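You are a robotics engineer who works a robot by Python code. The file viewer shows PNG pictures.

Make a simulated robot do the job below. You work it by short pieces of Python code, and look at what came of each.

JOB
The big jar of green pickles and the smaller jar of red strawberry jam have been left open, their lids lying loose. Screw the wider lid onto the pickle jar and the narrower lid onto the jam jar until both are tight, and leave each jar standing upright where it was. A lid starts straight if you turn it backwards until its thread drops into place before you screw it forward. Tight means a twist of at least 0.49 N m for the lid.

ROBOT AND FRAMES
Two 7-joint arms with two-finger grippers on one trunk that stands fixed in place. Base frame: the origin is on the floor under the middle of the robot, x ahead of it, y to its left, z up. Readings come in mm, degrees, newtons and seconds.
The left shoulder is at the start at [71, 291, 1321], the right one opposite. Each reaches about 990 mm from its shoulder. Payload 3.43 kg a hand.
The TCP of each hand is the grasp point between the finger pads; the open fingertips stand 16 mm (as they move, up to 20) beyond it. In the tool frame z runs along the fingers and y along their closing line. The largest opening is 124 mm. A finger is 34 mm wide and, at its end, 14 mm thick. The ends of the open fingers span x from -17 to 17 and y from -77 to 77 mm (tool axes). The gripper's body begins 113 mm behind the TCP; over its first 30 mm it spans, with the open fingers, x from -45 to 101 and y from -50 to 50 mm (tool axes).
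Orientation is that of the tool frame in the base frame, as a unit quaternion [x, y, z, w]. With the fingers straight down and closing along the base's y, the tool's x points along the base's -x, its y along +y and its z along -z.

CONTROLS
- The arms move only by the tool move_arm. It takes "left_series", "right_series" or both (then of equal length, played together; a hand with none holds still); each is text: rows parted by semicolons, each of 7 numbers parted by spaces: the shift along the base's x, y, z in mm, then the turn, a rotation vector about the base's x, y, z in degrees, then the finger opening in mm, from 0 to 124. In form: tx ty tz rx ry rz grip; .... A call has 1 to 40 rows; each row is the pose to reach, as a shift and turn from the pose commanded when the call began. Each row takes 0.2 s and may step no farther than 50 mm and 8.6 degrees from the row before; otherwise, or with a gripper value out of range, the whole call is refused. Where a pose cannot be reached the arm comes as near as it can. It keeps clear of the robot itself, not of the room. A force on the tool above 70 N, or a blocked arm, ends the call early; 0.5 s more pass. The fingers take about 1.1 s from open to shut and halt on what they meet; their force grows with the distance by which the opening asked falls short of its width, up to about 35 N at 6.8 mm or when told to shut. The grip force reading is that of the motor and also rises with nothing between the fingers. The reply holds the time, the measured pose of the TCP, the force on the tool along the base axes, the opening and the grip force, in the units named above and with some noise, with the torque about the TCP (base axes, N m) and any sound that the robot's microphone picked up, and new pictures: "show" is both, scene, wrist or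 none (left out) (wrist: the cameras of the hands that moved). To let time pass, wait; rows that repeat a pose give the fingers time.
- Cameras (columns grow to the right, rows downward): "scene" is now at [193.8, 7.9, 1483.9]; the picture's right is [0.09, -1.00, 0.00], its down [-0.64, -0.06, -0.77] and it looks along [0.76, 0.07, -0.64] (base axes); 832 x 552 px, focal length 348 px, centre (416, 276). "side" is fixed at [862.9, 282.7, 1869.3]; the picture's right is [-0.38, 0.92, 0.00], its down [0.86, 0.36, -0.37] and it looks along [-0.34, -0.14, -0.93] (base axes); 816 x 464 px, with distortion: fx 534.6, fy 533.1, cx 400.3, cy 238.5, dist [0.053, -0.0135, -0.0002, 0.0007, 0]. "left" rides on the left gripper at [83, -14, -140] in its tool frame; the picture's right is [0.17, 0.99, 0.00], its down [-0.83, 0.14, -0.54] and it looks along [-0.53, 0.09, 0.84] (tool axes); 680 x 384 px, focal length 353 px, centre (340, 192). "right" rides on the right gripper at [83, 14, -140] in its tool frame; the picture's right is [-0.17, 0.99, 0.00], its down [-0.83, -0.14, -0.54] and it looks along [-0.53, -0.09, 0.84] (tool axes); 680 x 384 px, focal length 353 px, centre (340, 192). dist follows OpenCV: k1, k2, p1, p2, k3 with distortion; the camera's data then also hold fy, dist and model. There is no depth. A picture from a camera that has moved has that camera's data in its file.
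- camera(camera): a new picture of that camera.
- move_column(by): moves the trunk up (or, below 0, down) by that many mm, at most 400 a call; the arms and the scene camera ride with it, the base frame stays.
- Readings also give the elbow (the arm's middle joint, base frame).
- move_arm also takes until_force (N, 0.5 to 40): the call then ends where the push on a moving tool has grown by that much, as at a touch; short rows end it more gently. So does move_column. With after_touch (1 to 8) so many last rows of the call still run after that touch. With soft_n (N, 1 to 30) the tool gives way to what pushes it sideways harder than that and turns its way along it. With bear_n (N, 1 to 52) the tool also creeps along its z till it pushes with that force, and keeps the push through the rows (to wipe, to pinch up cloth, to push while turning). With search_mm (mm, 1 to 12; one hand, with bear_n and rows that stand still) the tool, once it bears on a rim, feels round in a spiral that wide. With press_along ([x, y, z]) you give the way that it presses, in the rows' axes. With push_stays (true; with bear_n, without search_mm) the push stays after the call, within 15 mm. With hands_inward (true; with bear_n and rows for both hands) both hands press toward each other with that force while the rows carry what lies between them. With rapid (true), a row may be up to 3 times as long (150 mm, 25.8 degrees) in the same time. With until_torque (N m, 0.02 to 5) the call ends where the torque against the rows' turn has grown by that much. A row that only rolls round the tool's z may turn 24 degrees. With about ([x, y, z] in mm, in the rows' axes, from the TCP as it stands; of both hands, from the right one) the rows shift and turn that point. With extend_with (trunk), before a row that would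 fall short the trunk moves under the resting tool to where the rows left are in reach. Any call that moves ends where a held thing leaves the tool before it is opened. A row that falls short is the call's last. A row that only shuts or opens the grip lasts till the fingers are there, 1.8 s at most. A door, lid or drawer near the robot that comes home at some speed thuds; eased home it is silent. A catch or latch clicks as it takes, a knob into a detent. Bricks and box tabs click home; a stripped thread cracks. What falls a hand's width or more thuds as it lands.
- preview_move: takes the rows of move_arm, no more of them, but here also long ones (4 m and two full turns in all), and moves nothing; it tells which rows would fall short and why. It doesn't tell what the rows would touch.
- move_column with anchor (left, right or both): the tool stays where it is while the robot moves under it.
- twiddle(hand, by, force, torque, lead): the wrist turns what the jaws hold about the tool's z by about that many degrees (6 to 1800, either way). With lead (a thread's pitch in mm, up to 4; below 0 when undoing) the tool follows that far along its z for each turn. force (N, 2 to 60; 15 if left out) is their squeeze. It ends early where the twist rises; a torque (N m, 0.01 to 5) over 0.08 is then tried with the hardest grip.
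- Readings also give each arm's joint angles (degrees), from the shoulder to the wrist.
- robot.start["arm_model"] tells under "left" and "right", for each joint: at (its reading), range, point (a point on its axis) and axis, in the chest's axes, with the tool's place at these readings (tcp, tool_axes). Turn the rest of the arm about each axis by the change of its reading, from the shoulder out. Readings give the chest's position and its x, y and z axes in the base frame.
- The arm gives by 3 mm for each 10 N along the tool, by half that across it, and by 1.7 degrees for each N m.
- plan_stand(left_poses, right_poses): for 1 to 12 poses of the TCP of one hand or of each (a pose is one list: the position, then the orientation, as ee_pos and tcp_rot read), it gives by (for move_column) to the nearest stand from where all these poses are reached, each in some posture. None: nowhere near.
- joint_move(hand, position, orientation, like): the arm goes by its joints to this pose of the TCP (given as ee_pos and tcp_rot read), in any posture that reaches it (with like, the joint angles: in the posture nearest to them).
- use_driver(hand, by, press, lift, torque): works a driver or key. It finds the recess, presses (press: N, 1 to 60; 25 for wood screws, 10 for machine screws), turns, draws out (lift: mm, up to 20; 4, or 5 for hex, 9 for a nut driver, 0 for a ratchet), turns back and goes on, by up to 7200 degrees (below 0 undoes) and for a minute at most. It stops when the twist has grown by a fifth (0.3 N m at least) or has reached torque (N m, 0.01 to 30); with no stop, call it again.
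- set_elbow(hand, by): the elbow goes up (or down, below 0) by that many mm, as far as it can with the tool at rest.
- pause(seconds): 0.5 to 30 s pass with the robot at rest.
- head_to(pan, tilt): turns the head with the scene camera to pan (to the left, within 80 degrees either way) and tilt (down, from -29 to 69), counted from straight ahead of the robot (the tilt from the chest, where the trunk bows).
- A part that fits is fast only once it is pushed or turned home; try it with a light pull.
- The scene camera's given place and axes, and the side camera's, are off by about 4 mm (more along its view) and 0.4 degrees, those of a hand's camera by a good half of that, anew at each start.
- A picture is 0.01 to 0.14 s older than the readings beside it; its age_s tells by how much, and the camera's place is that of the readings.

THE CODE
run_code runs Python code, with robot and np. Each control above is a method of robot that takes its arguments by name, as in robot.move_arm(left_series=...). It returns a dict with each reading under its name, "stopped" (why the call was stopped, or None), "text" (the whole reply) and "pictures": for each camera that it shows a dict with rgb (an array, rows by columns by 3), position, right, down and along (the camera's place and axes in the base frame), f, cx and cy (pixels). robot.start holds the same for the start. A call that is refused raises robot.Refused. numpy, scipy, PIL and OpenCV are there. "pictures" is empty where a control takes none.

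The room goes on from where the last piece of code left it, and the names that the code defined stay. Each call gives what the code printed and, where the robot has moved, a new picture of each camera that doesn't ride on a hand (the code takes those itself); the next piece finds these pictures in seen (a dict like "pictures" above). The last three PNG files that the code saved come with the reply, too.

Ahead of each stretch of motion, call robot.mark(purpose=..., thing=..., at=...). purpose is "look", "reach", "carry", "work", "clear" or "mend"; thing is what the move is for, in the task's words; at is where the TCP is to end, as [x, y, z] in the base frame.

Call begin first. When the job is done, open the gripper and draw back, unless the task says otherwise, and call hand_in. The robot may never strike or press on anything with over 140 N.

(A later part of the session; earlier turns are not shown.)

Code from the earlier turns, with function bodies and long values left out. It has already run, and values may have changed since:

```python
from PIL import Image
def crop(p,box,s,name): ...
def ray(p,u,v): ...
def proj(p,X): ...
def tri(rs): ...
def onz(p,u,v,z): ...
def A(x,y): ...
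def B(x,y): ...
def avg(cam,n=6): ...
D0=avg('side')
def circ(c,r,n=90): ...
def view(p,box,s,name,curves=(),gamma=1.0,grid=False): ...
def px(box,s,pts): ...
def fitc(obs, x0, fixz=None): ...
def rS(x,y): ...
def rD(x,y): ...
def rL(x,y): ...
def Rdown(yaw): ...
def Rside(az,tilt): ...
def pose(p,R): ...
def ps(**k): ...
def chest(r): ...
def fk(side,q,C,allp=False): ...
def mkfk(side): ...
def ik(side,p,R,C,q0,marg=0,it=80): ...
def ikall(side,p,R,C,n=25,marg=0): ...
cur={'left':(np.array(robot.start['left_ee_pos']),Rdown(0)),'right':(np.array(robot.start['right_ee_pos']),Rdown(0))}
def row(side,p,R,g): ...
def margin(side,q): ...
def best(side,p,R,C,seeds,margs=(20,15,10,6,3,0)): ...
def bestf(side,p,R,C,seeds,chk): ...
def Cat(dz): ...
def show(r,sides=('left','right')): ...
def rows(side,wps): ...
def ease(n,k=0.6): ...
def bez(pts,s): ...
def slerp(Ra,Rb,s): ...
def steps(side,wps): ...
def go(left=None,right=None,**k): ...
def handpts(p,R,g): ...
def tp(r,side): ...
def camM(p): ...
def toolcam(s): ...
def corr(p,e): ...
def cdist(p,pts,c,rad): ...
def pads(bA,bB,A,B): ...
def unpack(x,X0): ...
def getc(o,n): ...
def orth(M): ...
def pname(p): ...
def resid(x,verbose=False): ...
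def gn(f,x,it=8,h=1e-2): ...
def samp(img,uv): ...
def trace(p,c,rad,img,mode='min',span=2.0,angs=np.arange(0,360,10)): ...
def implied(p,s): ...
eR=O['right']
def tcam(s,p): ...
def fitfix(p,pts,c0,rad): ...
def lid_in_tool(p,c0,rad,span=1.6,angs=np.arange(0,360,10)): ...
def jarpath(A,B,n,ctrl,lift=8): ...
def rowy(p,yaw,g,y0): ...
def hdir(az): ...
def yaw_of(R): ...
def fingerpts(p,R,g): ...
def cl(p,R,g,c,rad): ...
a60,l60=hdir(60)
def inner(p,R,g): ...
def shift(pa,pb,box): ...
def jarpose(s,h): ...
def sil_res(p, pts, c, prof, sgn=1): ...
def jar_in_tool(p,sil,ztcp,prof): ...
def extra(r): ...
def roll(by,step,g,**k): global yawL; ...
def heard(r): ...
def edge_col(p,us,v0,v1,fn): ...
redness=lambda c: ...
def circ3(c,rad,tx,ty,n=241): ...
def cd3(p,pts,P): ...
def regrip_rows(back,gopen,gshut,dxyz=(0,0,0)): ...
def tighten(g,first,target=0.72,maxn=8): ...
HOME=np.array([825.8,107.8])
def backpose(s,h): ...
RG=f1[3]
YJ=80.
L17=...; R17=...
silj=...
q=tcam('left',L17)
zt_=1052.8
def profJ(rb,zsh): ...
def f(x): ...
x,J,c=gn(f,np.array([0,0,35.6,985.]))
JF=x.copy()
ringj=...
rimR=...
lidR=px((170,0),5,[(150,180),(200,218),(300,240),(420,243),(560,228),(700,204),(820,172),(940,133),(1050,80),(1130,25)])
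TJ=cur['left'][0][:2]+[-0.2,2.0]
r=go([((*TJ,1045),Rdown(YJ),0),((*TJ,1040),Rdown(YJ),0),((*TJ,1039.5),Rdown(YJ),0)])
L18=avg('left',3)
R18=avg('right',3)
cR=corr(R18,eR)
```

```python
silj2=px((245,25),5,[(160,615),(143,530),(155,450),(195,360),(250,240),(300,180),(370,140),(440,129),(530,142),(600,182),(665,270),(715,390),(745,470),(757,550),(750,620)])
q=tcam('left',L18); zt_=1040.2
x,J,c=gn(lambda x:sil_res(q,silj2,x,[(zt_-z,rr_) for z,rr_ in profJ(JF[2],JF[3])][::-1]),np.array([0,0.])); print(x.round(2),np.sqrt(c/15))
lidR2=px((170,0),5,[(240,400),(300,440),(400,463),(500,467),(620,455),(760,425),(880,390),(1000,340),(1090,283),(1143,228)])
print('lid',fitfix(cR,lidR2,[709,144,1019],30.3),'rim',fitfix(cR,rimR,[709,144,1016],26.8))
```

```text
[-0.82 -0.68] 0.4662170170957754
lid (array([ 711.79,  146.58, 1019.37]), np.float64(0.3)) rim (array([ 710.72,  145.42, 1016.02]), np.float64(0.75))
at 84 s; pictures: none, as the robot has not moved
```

```python
r=go([((*TJ,z),Rdown(YJ),0) for z in np.arange(1037,1022,-2.0)],until_force=4); show(r); print(extra(r))
L19=avg('left',3); R19=avg('right',3)
view(R19,(170,0,440,170),5,'b.png',gamma=0.8)
view(L19,(245,25,425,245),5,'a.png',gamma=0.8)
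```

```text
t 85.6 stopped stopped in row 7 (left hand): the force on the tool changed by as much as was asked; the commanded pose now lies on the row's line, as far along as the tool got
  left [711.2, 145.9, 1030.2] [-0.641, 0.768, 0.002, 0.002] F [0.6, 1.0, 1.3] T [-0.08, 0.01, -0.02] w 61.1 g 34.3 q [74.2, -12.0, -14.4, 37.9, 37.0, -100.7, 60.7]
  right [716.1, 154.1, 956.5] [0.664, 0.382, 0.558, -0.32] F [1.2, 0.2, -0.4] T [0.04, -0.1, 0.08] w 70.6 g 33.1 q [65.1, -6.7, -77.2, 25.8, -0.1, 28.1, -131.4]
["stopped in row 7 (left hand): the force on the tool changed by as much as was asked; the commanded pose now lies on the row's line, as far along as the tool got"]
at 86 s; pictures: scene, side, b.png, a.png
```

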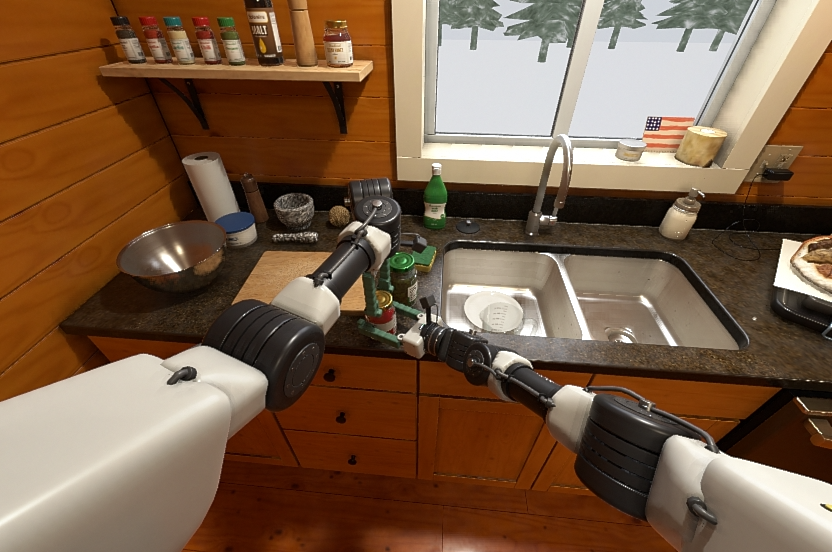

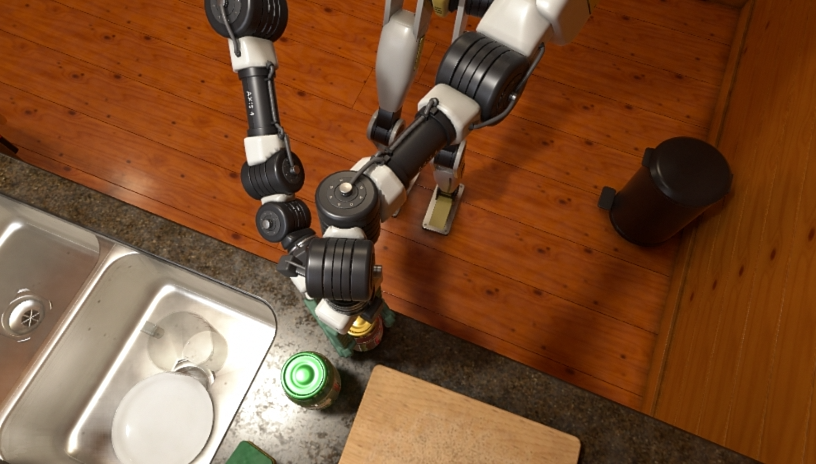

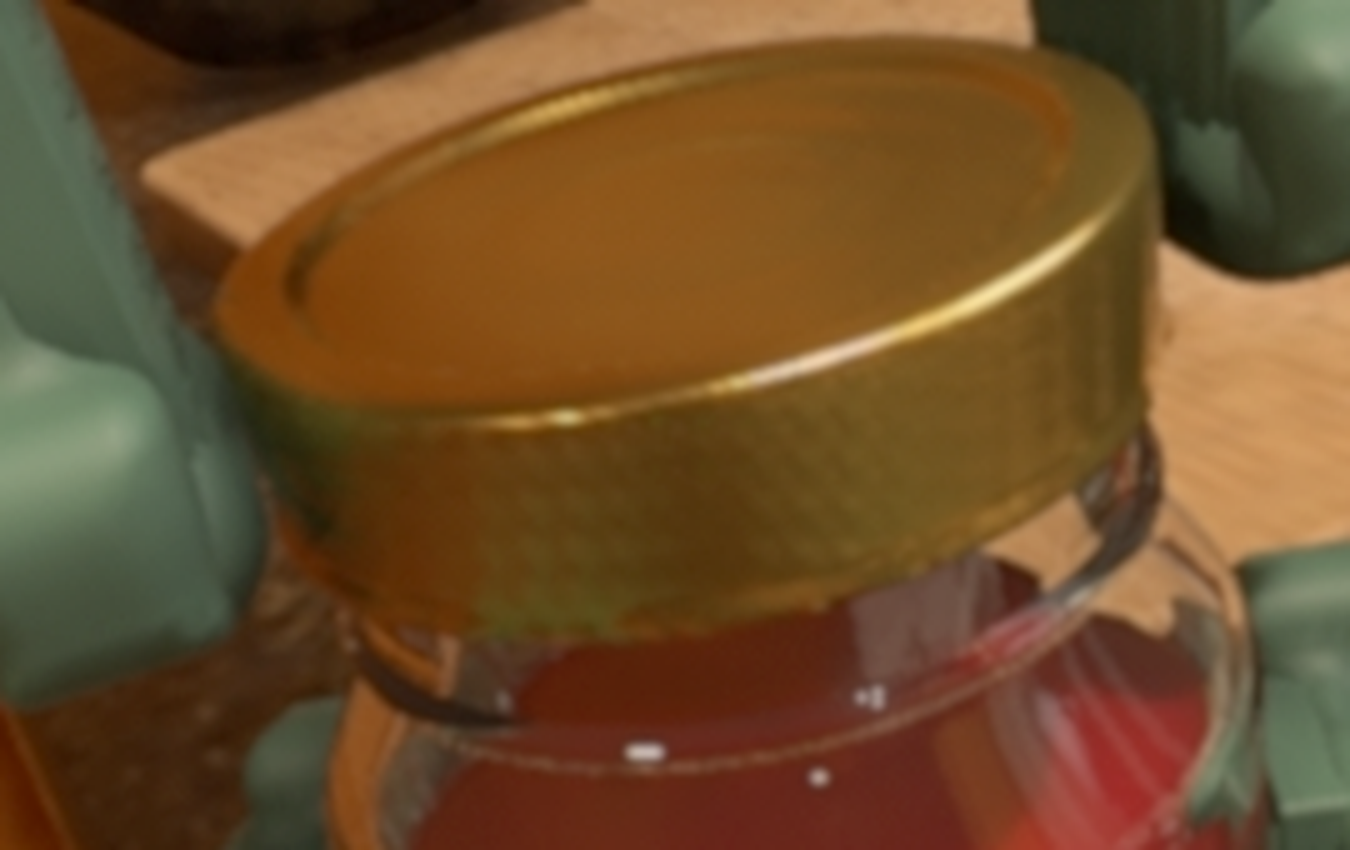

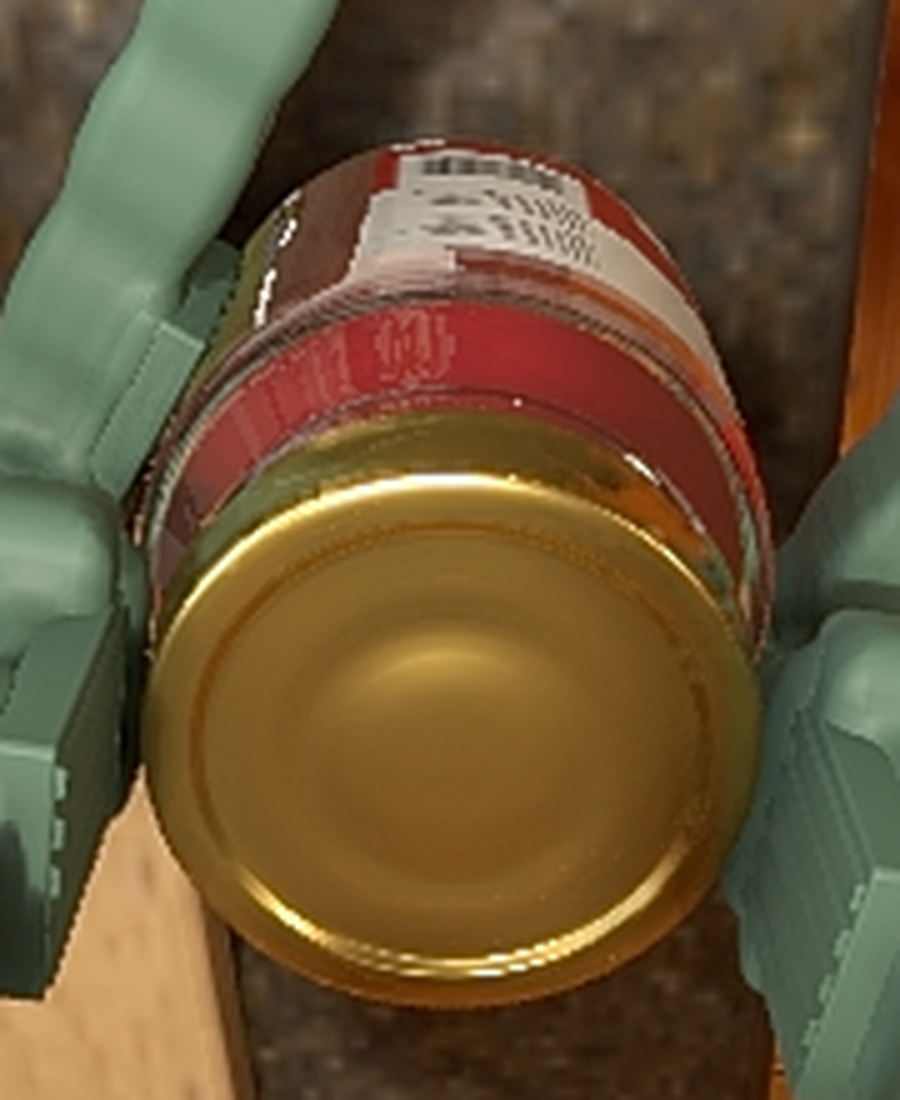

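```python
yawL=YJ
print(robot.preview_move(left_series='; '.join('0 0 0 0 0 %d 0'%k for k in range(20,81,20)))['text'])
robot.mark(purpose="work",thing="narrower gold lid, turned backwards till its thread drops in",at=[711,146,1030])
r=roll(48,4,0,bear_n=4,until_torque=0.2)
R20=avg('right',3); LBJ=(335,215,415,305); print(shift(R19,R20,LBJ))
im=Image.new('RGB',(1080,1200)); im.paste(view(R19,(170,0,440,150),4,None,gamma=0.8),(0,0)); im.paste(view(R20,(170,0,440,150),4,None,gamma=0.8),(0,600)); im.save('b.png')
```

```text
every row is in reach
t 86.6 yaw 84 [710.9, 145.8, 1030.1] F [0.5, 1.4, -0.8] T [0.11, 0.04, 0.04] w 61.1 | R F [-0.7, -0.2, 0.1] T [-0.09, 0.02, -0.02] q [74.6, -12.2, -14.7, 37.3, 38.8, -100.6, 63.0] ['stopped in row 3 (left hand): the torque grew by the amount asked; the commanded pose is now the measured one']
(np.float32(0.0), np.float32(0.01), 1.0)
at 87 s; pictures: scene, side, b.png
```

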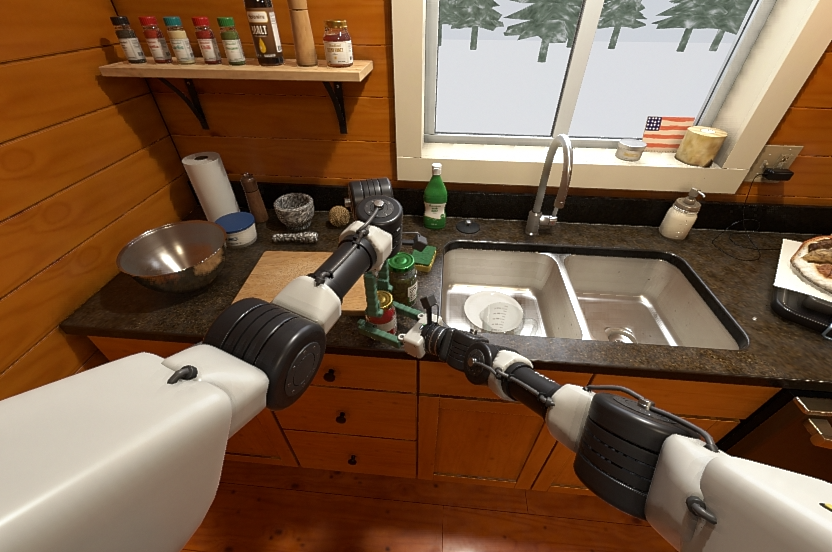

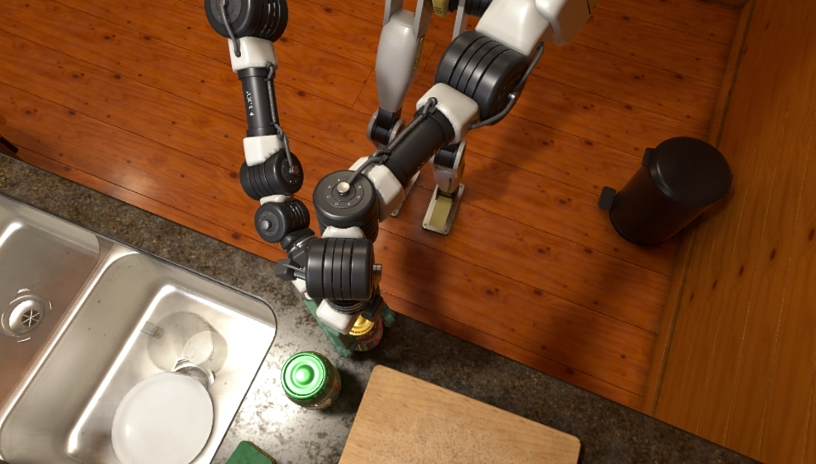

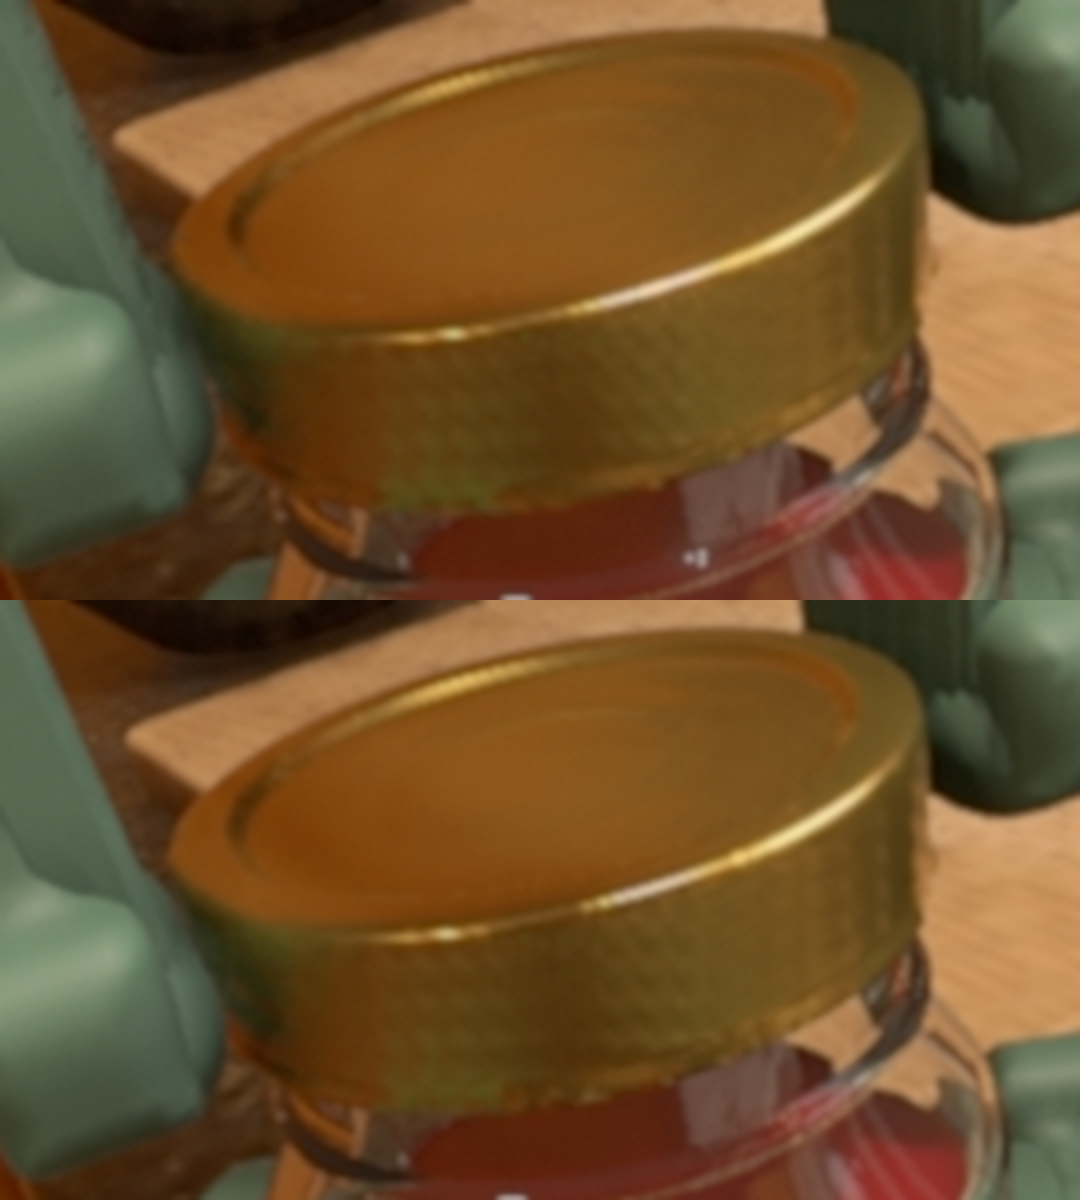

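```python
print(robot.preview_move(left_series='; '.join('0 0 -1 0 0 %d 0'%(-k) for k in range(20,321,20)))['text'])
robot.mark(purpose="work",thing="narrower gold lid, screwed forward on the jam jar",at=[711,146,1026])
r=roll(-200,20,0,bear_n=4,until_torque=0.3)
R21=avg('right',2); print(shift(R19,R21,LBJ))
if r['stopped'] is None and abs(r['left_ft_torque'][2])<0.2:
    r=roll(-80,10,0,bear_n=4,until_torque=0.2)
R22=avg('right',2); print(shift(R19,R22,LBJ))
im=Image.new('RGB',(1080,1200)); im.paste(view(R21,(170,10,440,160),4,None,gamma=0.8),(0,0)); im.paste(view(R22,(170,10,440,160),4,None,gamma=0.8),(0,600)); im.save('b.png')
```

```text
every row is in reach
t 89.9 yaw -117 [709.9, 143.8, 1026.2] F [-1.8, -1.8, 4.8] T [-0.07, 0.08, 0.07] w 61.1 | R F [2.0, 1.9, -0.7] T [0.14, -0.01, -0.03] q [77.9, -7.8, 2.4, 30.9, -49.7, -97.1, -61.2] []
(np.float32(-0.03), np.float32(-0.02), 1.0)
t 91.7 yaw -171 [710.7, 145.2, 1026.3] F [-0.8, 1.4, 1.2] T [0.08, -0.02, -0.44] w 60.6 | R F [0.0, -0.3, -0.5] T [0.04, -0.03, 0.46] q [85.6, -5.7, -5.2, 16.4, -58.1, -86.2, -106.2] ['stopped in row 7 (left hand): the torque grew by the amount asked; the commanded pose is now the measured one']
(np.float32(0.08), np.float32(0.15), 0.94)
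at 92 s; pictures: scene, side, b.png
```

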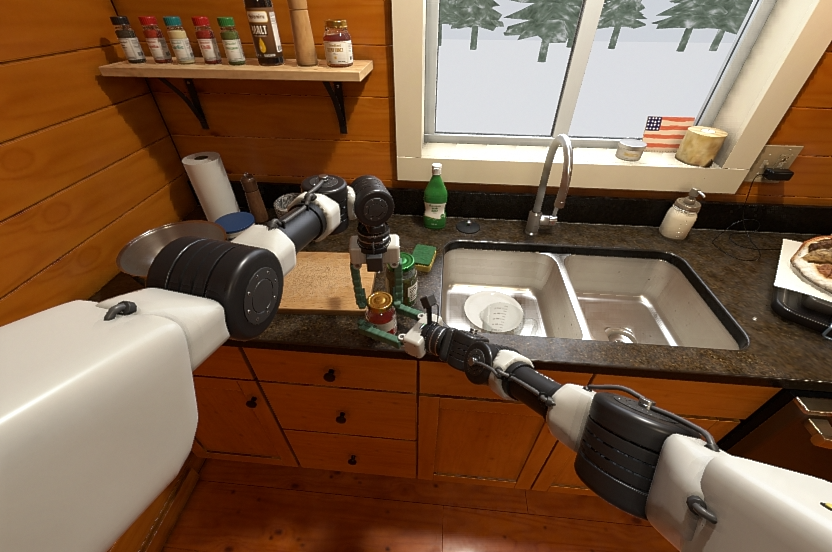

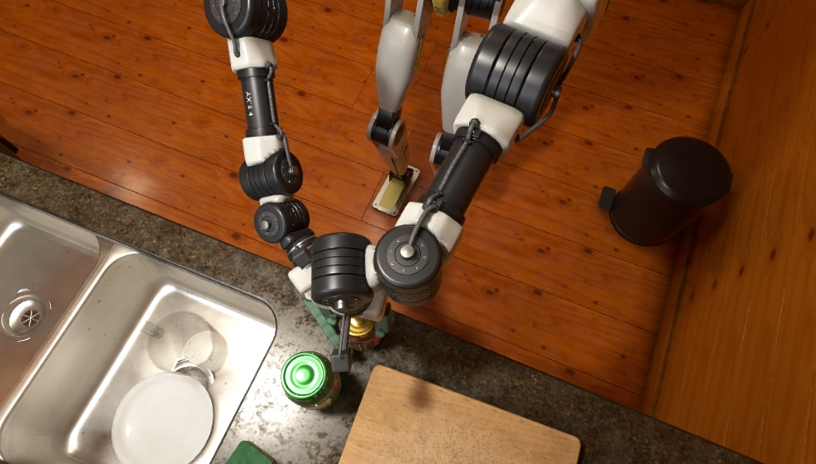

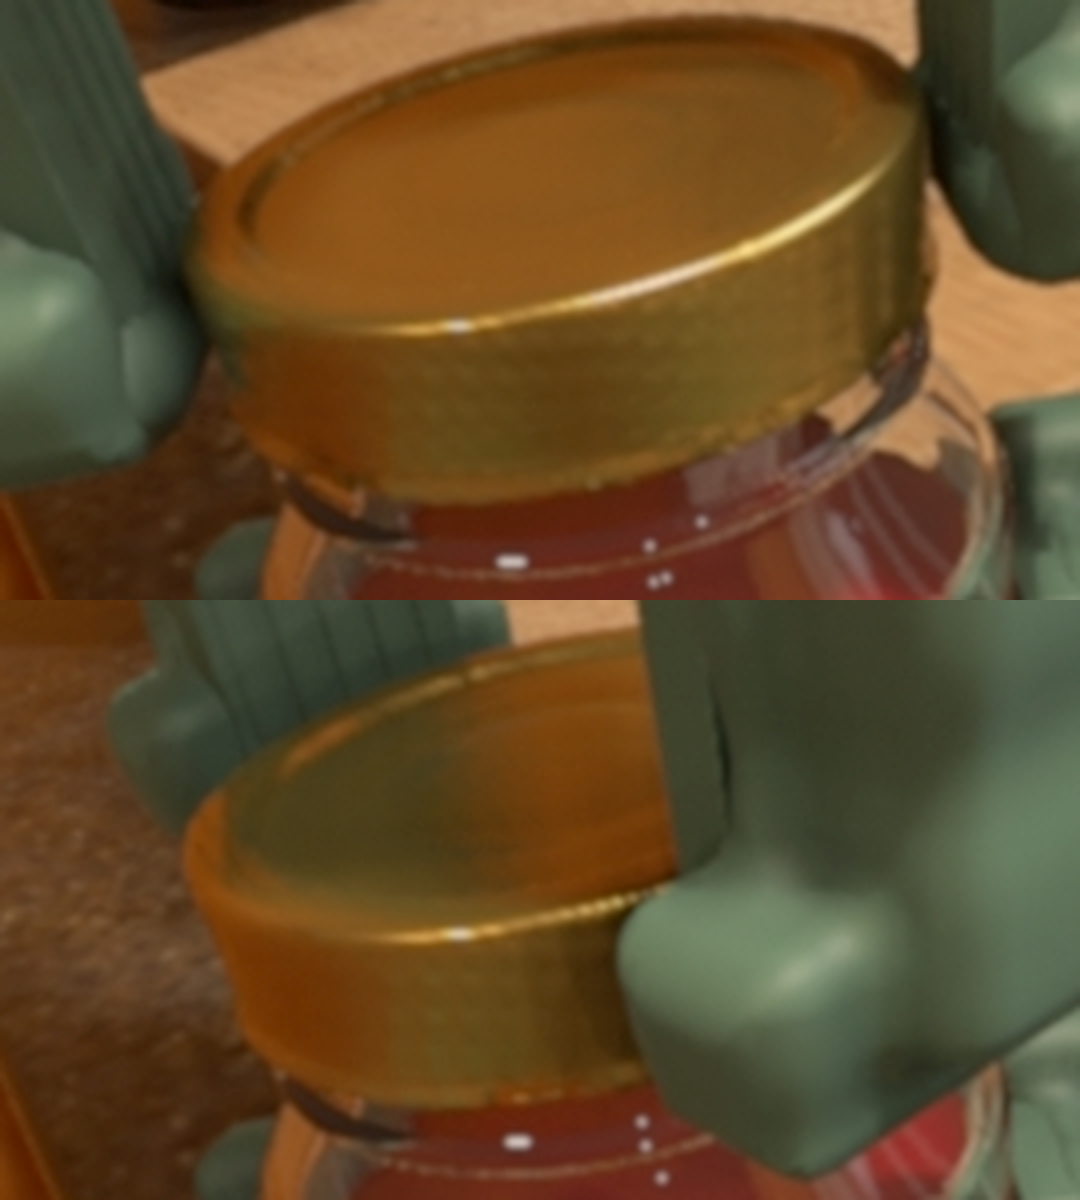

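```python
robot.mark(purpose="work",thing="narrower gold lid, tightened",at=[711,145,1026])
r=tighten(0,11.5,target=0.66,maxn=3)
R23=avg('right',2); print(shift(R19,R23,LBJ))
view(R23,(0,0,680,384),2,'b.png',gamma=0.8)
```

```text
t 93.4 yaw -180 [711.9, 145.7, 1025.9] F [2.3, 0.6, -1.1] T [-0.13, 0.01, 0.74] w 60.6 | R F [-2.0, 0.8, -0.2] T [0.18, -0.14, -0.81] q [86.3, -5.7, -6.5, 15.1, -57.7, -84.8, -115.3] []
   twist 0.78
(np.float32(0.18), np.float32(0.17), 0.92)
at 93 s; pictures: scene, side, b.png
```

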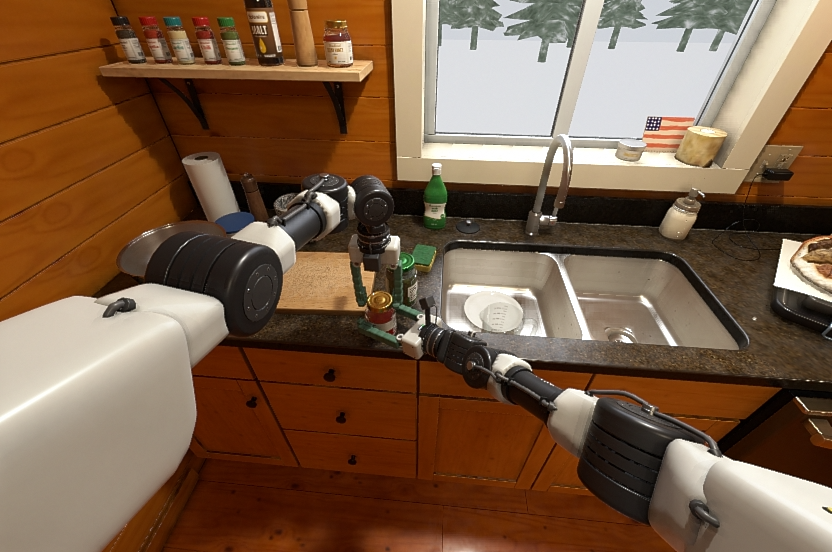

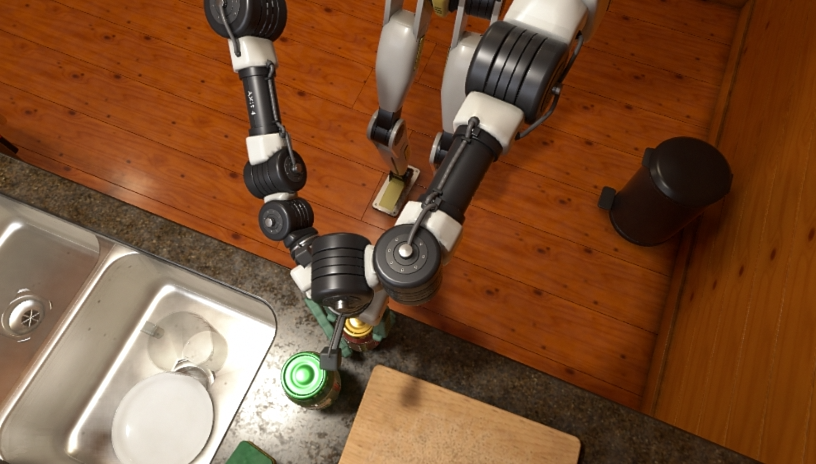

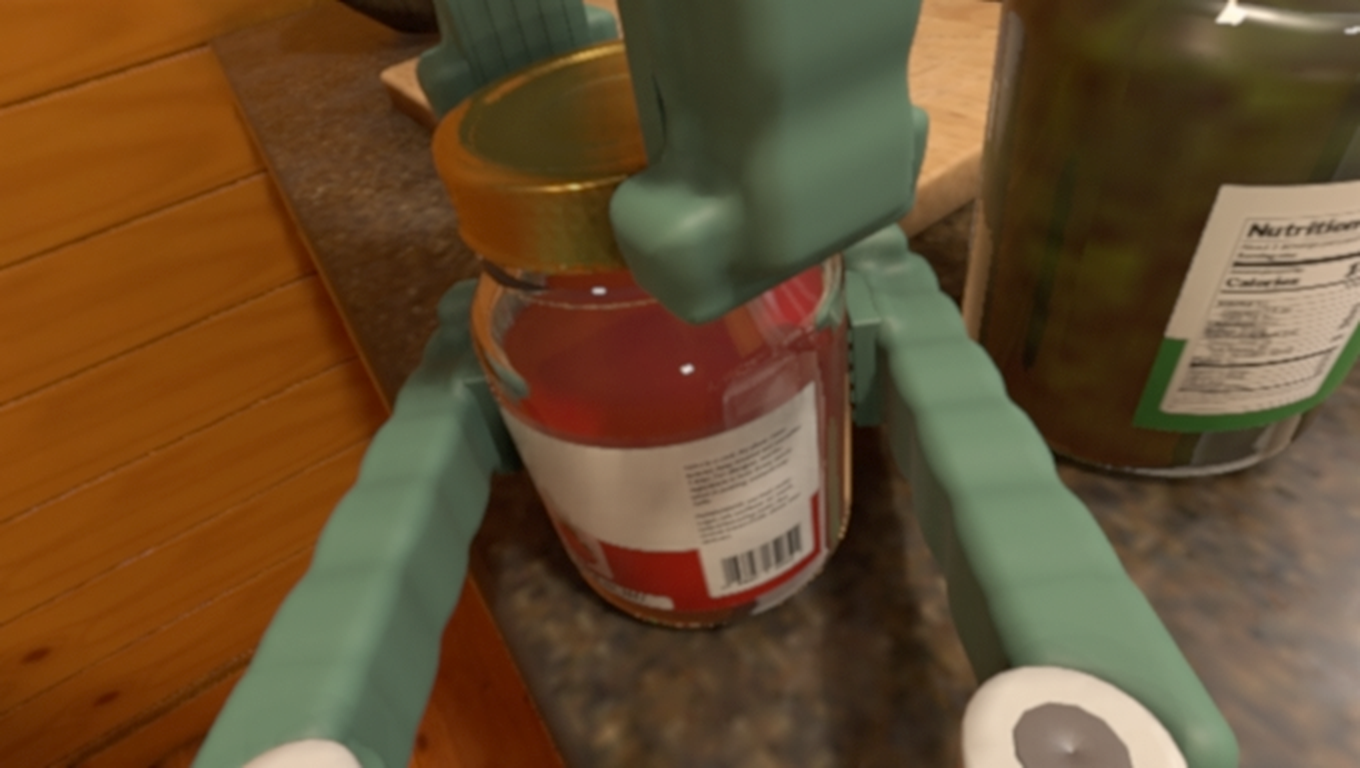

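```python
robot.mark(purpose="clear",thing="narrower gold lid and jam jar",at=[735,255,1125])
r=robot.move_arm(left_series='0 0 0 0 0 0 84'); show(r)
cur['left']=tp(r,'left'); cur['right']=tp(r,'right')
r=go(right=[(*cur['right'],94)]); show(r,['right'])
pl,Rl=cur['left']; pr,Rr=cur['right']; n=10
wl=[(bez([pl,pl+[0,0,70],pl+[5,25,90],(735,255,1125)],s_),Rl,84+16*s_) for s_ in ease(n,0.7)]
wr=[(bez([pr,pr-90*a60,pr-120*a60+[0,0,8],pr-165*a60+[0,0,35]],s_),Rr,94) for s_ in ease(n,0.7)]
pv=robot.preview_move(left_series=rows('left',wl),right_series=rows('right',wr))['text']; print(pv,steps('left',wl),steps('right',wr),[cl(p,R,g,HOME,41.5) for p,R,g in wr][:4])
if 'every row' in pv and r['right_gripper_width']>90:
    r=go(wl,wr); show(r); print(extra(r))
RF=avg('right',3); DF=avg('side',4); SF=avg('scene',4)
view(RF,(200,0,600,230),3,'a.png',gamma=0.8)
im=Image.new('RGB',(1440,750)); im.paste(view(D0,(272,295,392,420),6,None,gamma=0.7),(0,0)); im.paste(view(DF,(272,295,392,420),6,None,gamma=0.7),(720,0)); im.save('b.png')
view(SF,(340,235,450,350),8,'c.png',gamma=0.7)
```

```text
t 93.9 stopped None
  left [710.0, 146.0, 1026.3] [1.0, -0.015, 0.0, 0.0] F [-0.1, 0.0, -0.7] T [0.01, 0.02, 0.03] w 84.1 g 0.0 q [86.2, -5.6, -6.5, 15.3, -58.7, -84.8, -115.7]
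  right [716.9, 152.9, 956.8] [0.663, 0.381, 0.559, -0.32] F [-1.5, -0.1, -0.3] T [0.02, -0.05, 0.03] w 70.6 g 33.5 q [65.1, -6.5, -77.2, 26.1, 0.0, 28.1, -131.4]
t 94.7 stopped None
  right [717.1, 153.4, 957.6] [0.663, 0.381, 0.559, -0.32] F [0.6, 0.0, 0.9] T [0.02, 0.01, 0.01] w 94.3 g 0.2 q [65.1, -6.9, -77.2, 25.3, 0.1, 28.5, -131.4]
every row is in reach [21.6  0. ] [23.4  0. ] [np.float64(11.2), np.float64(18.1), np.float64(31.2), np.float64(48.3)]
t 97.2 stopped None
  left [735.0, 253.1, 1126.0] [1.0, -0.016, 0.0, 0.003] F [0.2, -0.3, 0.6] T [0.02, -0.02, 0.0] w 99.3 g 0.1 q [95.3, 2.4, 4.9, 11.2, -61.3, -94.8, -123.7]
  right [634.5, 10.4, 991.4] [0.663, 0.382, 0.558, -0.32] F [-1.2, -0.2, -1.2] T [0.01, -0.01, 0.0] w 94.3 g 0.0 q [57.8, 27.4, -76.8, 77.4, 0.7, 11.4, -130.3]
[]
at 97 s; pictures: scene, side, a.png, b.png, c.png
```

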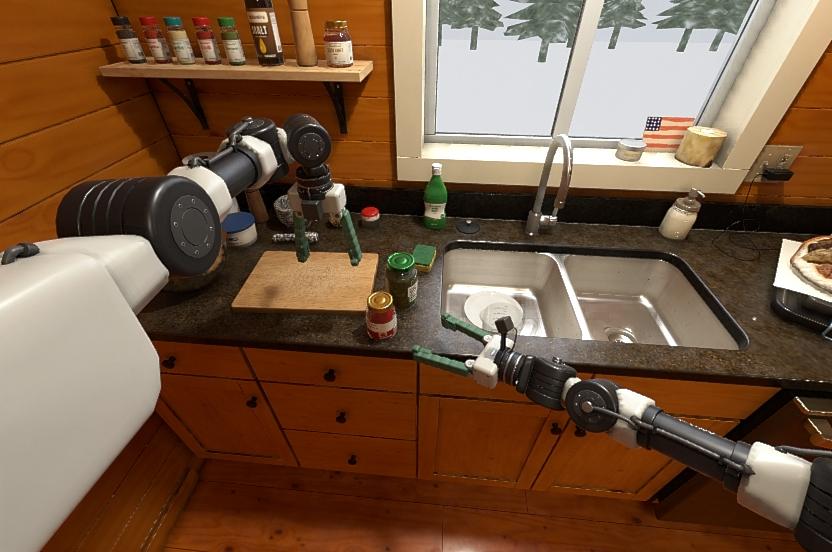

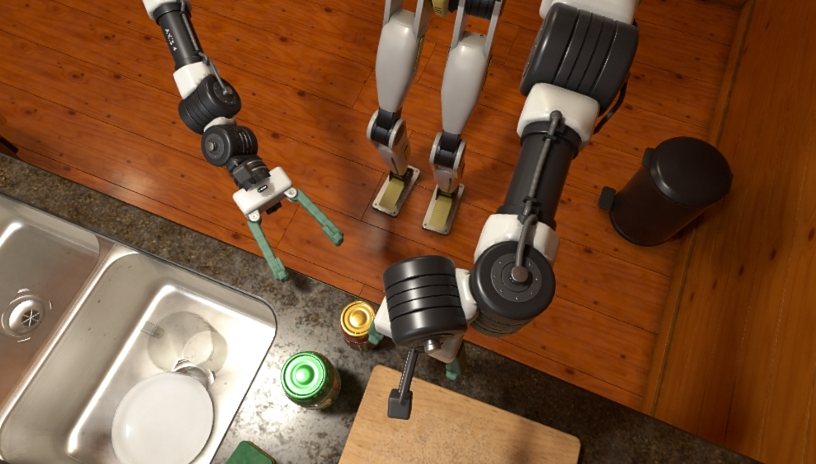

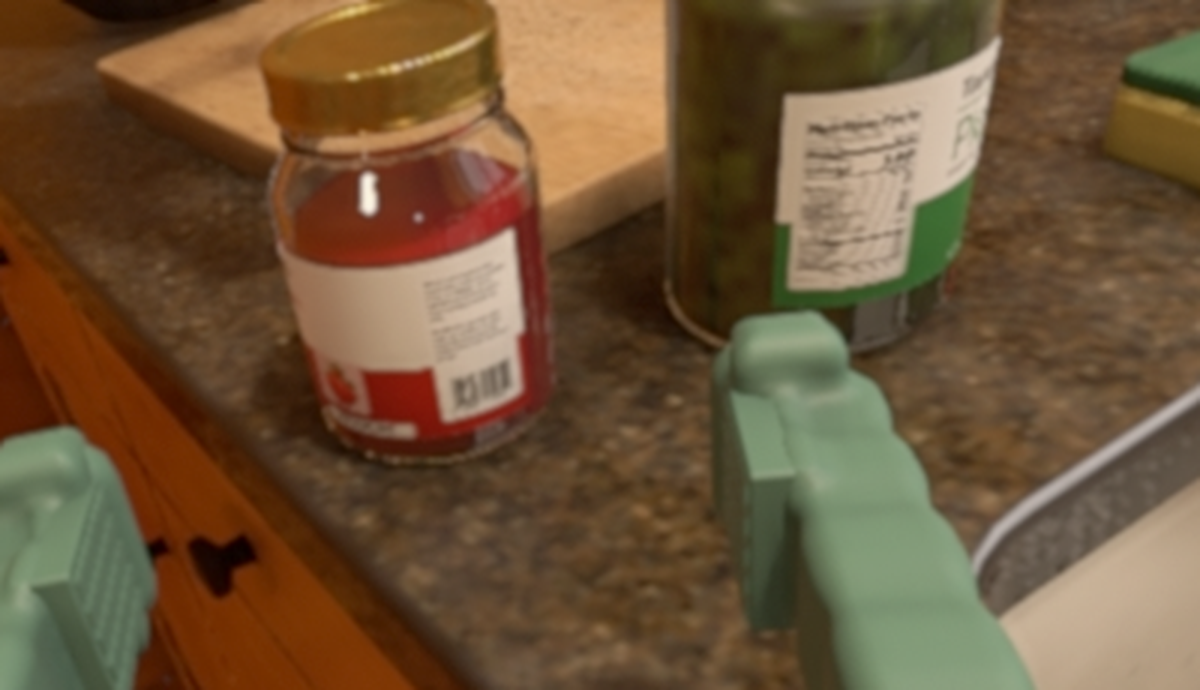

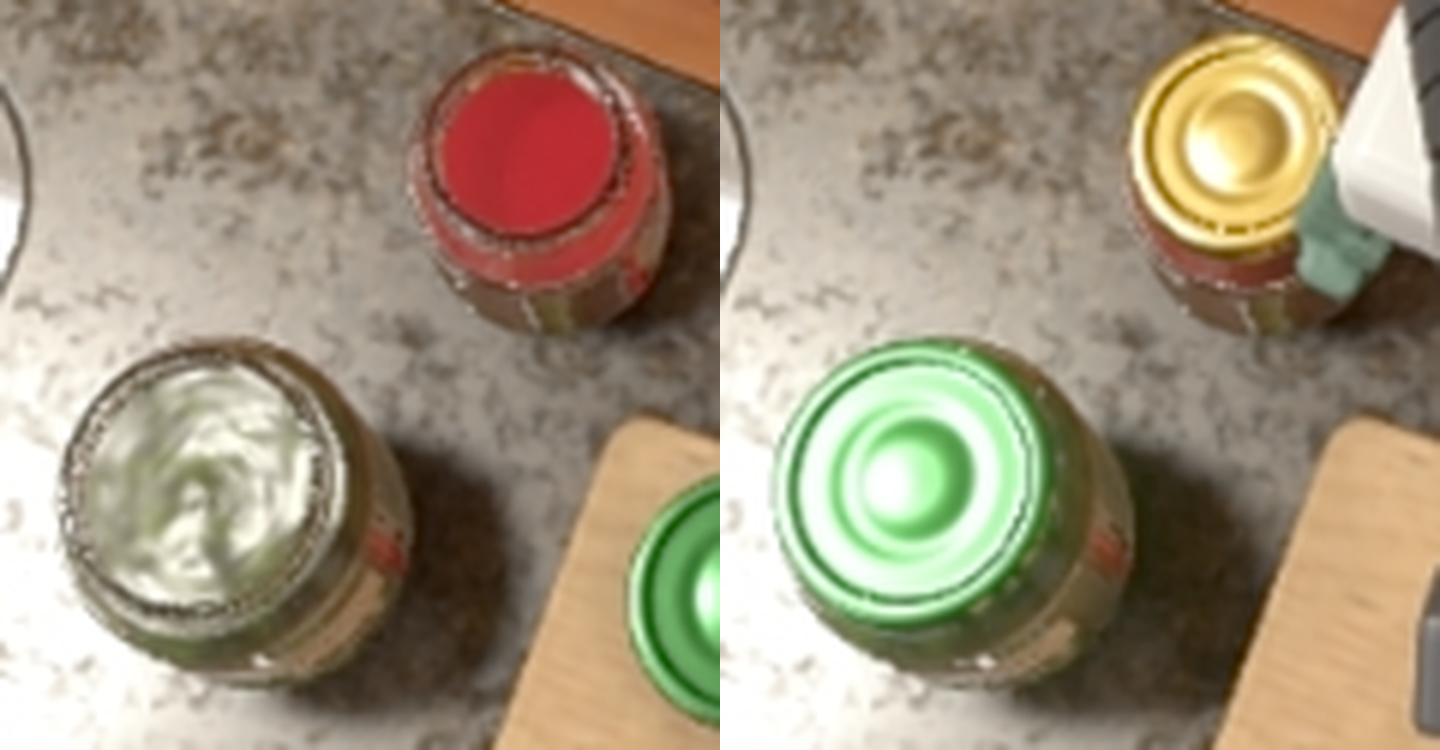

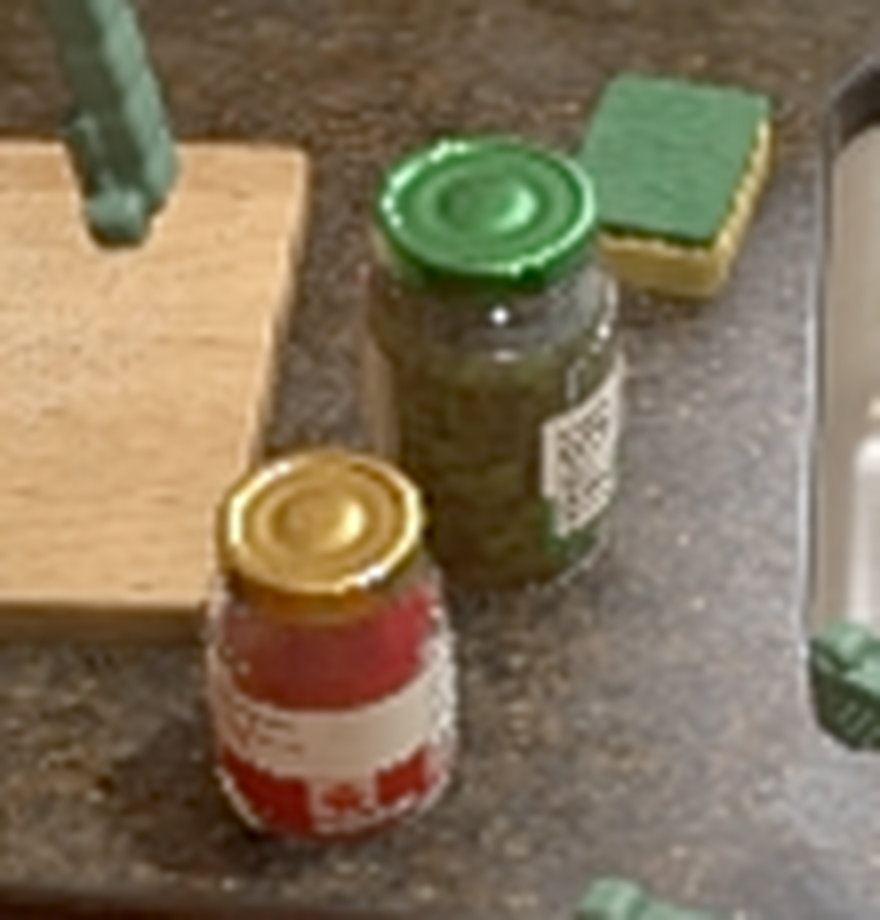

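Request:
hand_in()

```text
Handed in.
```

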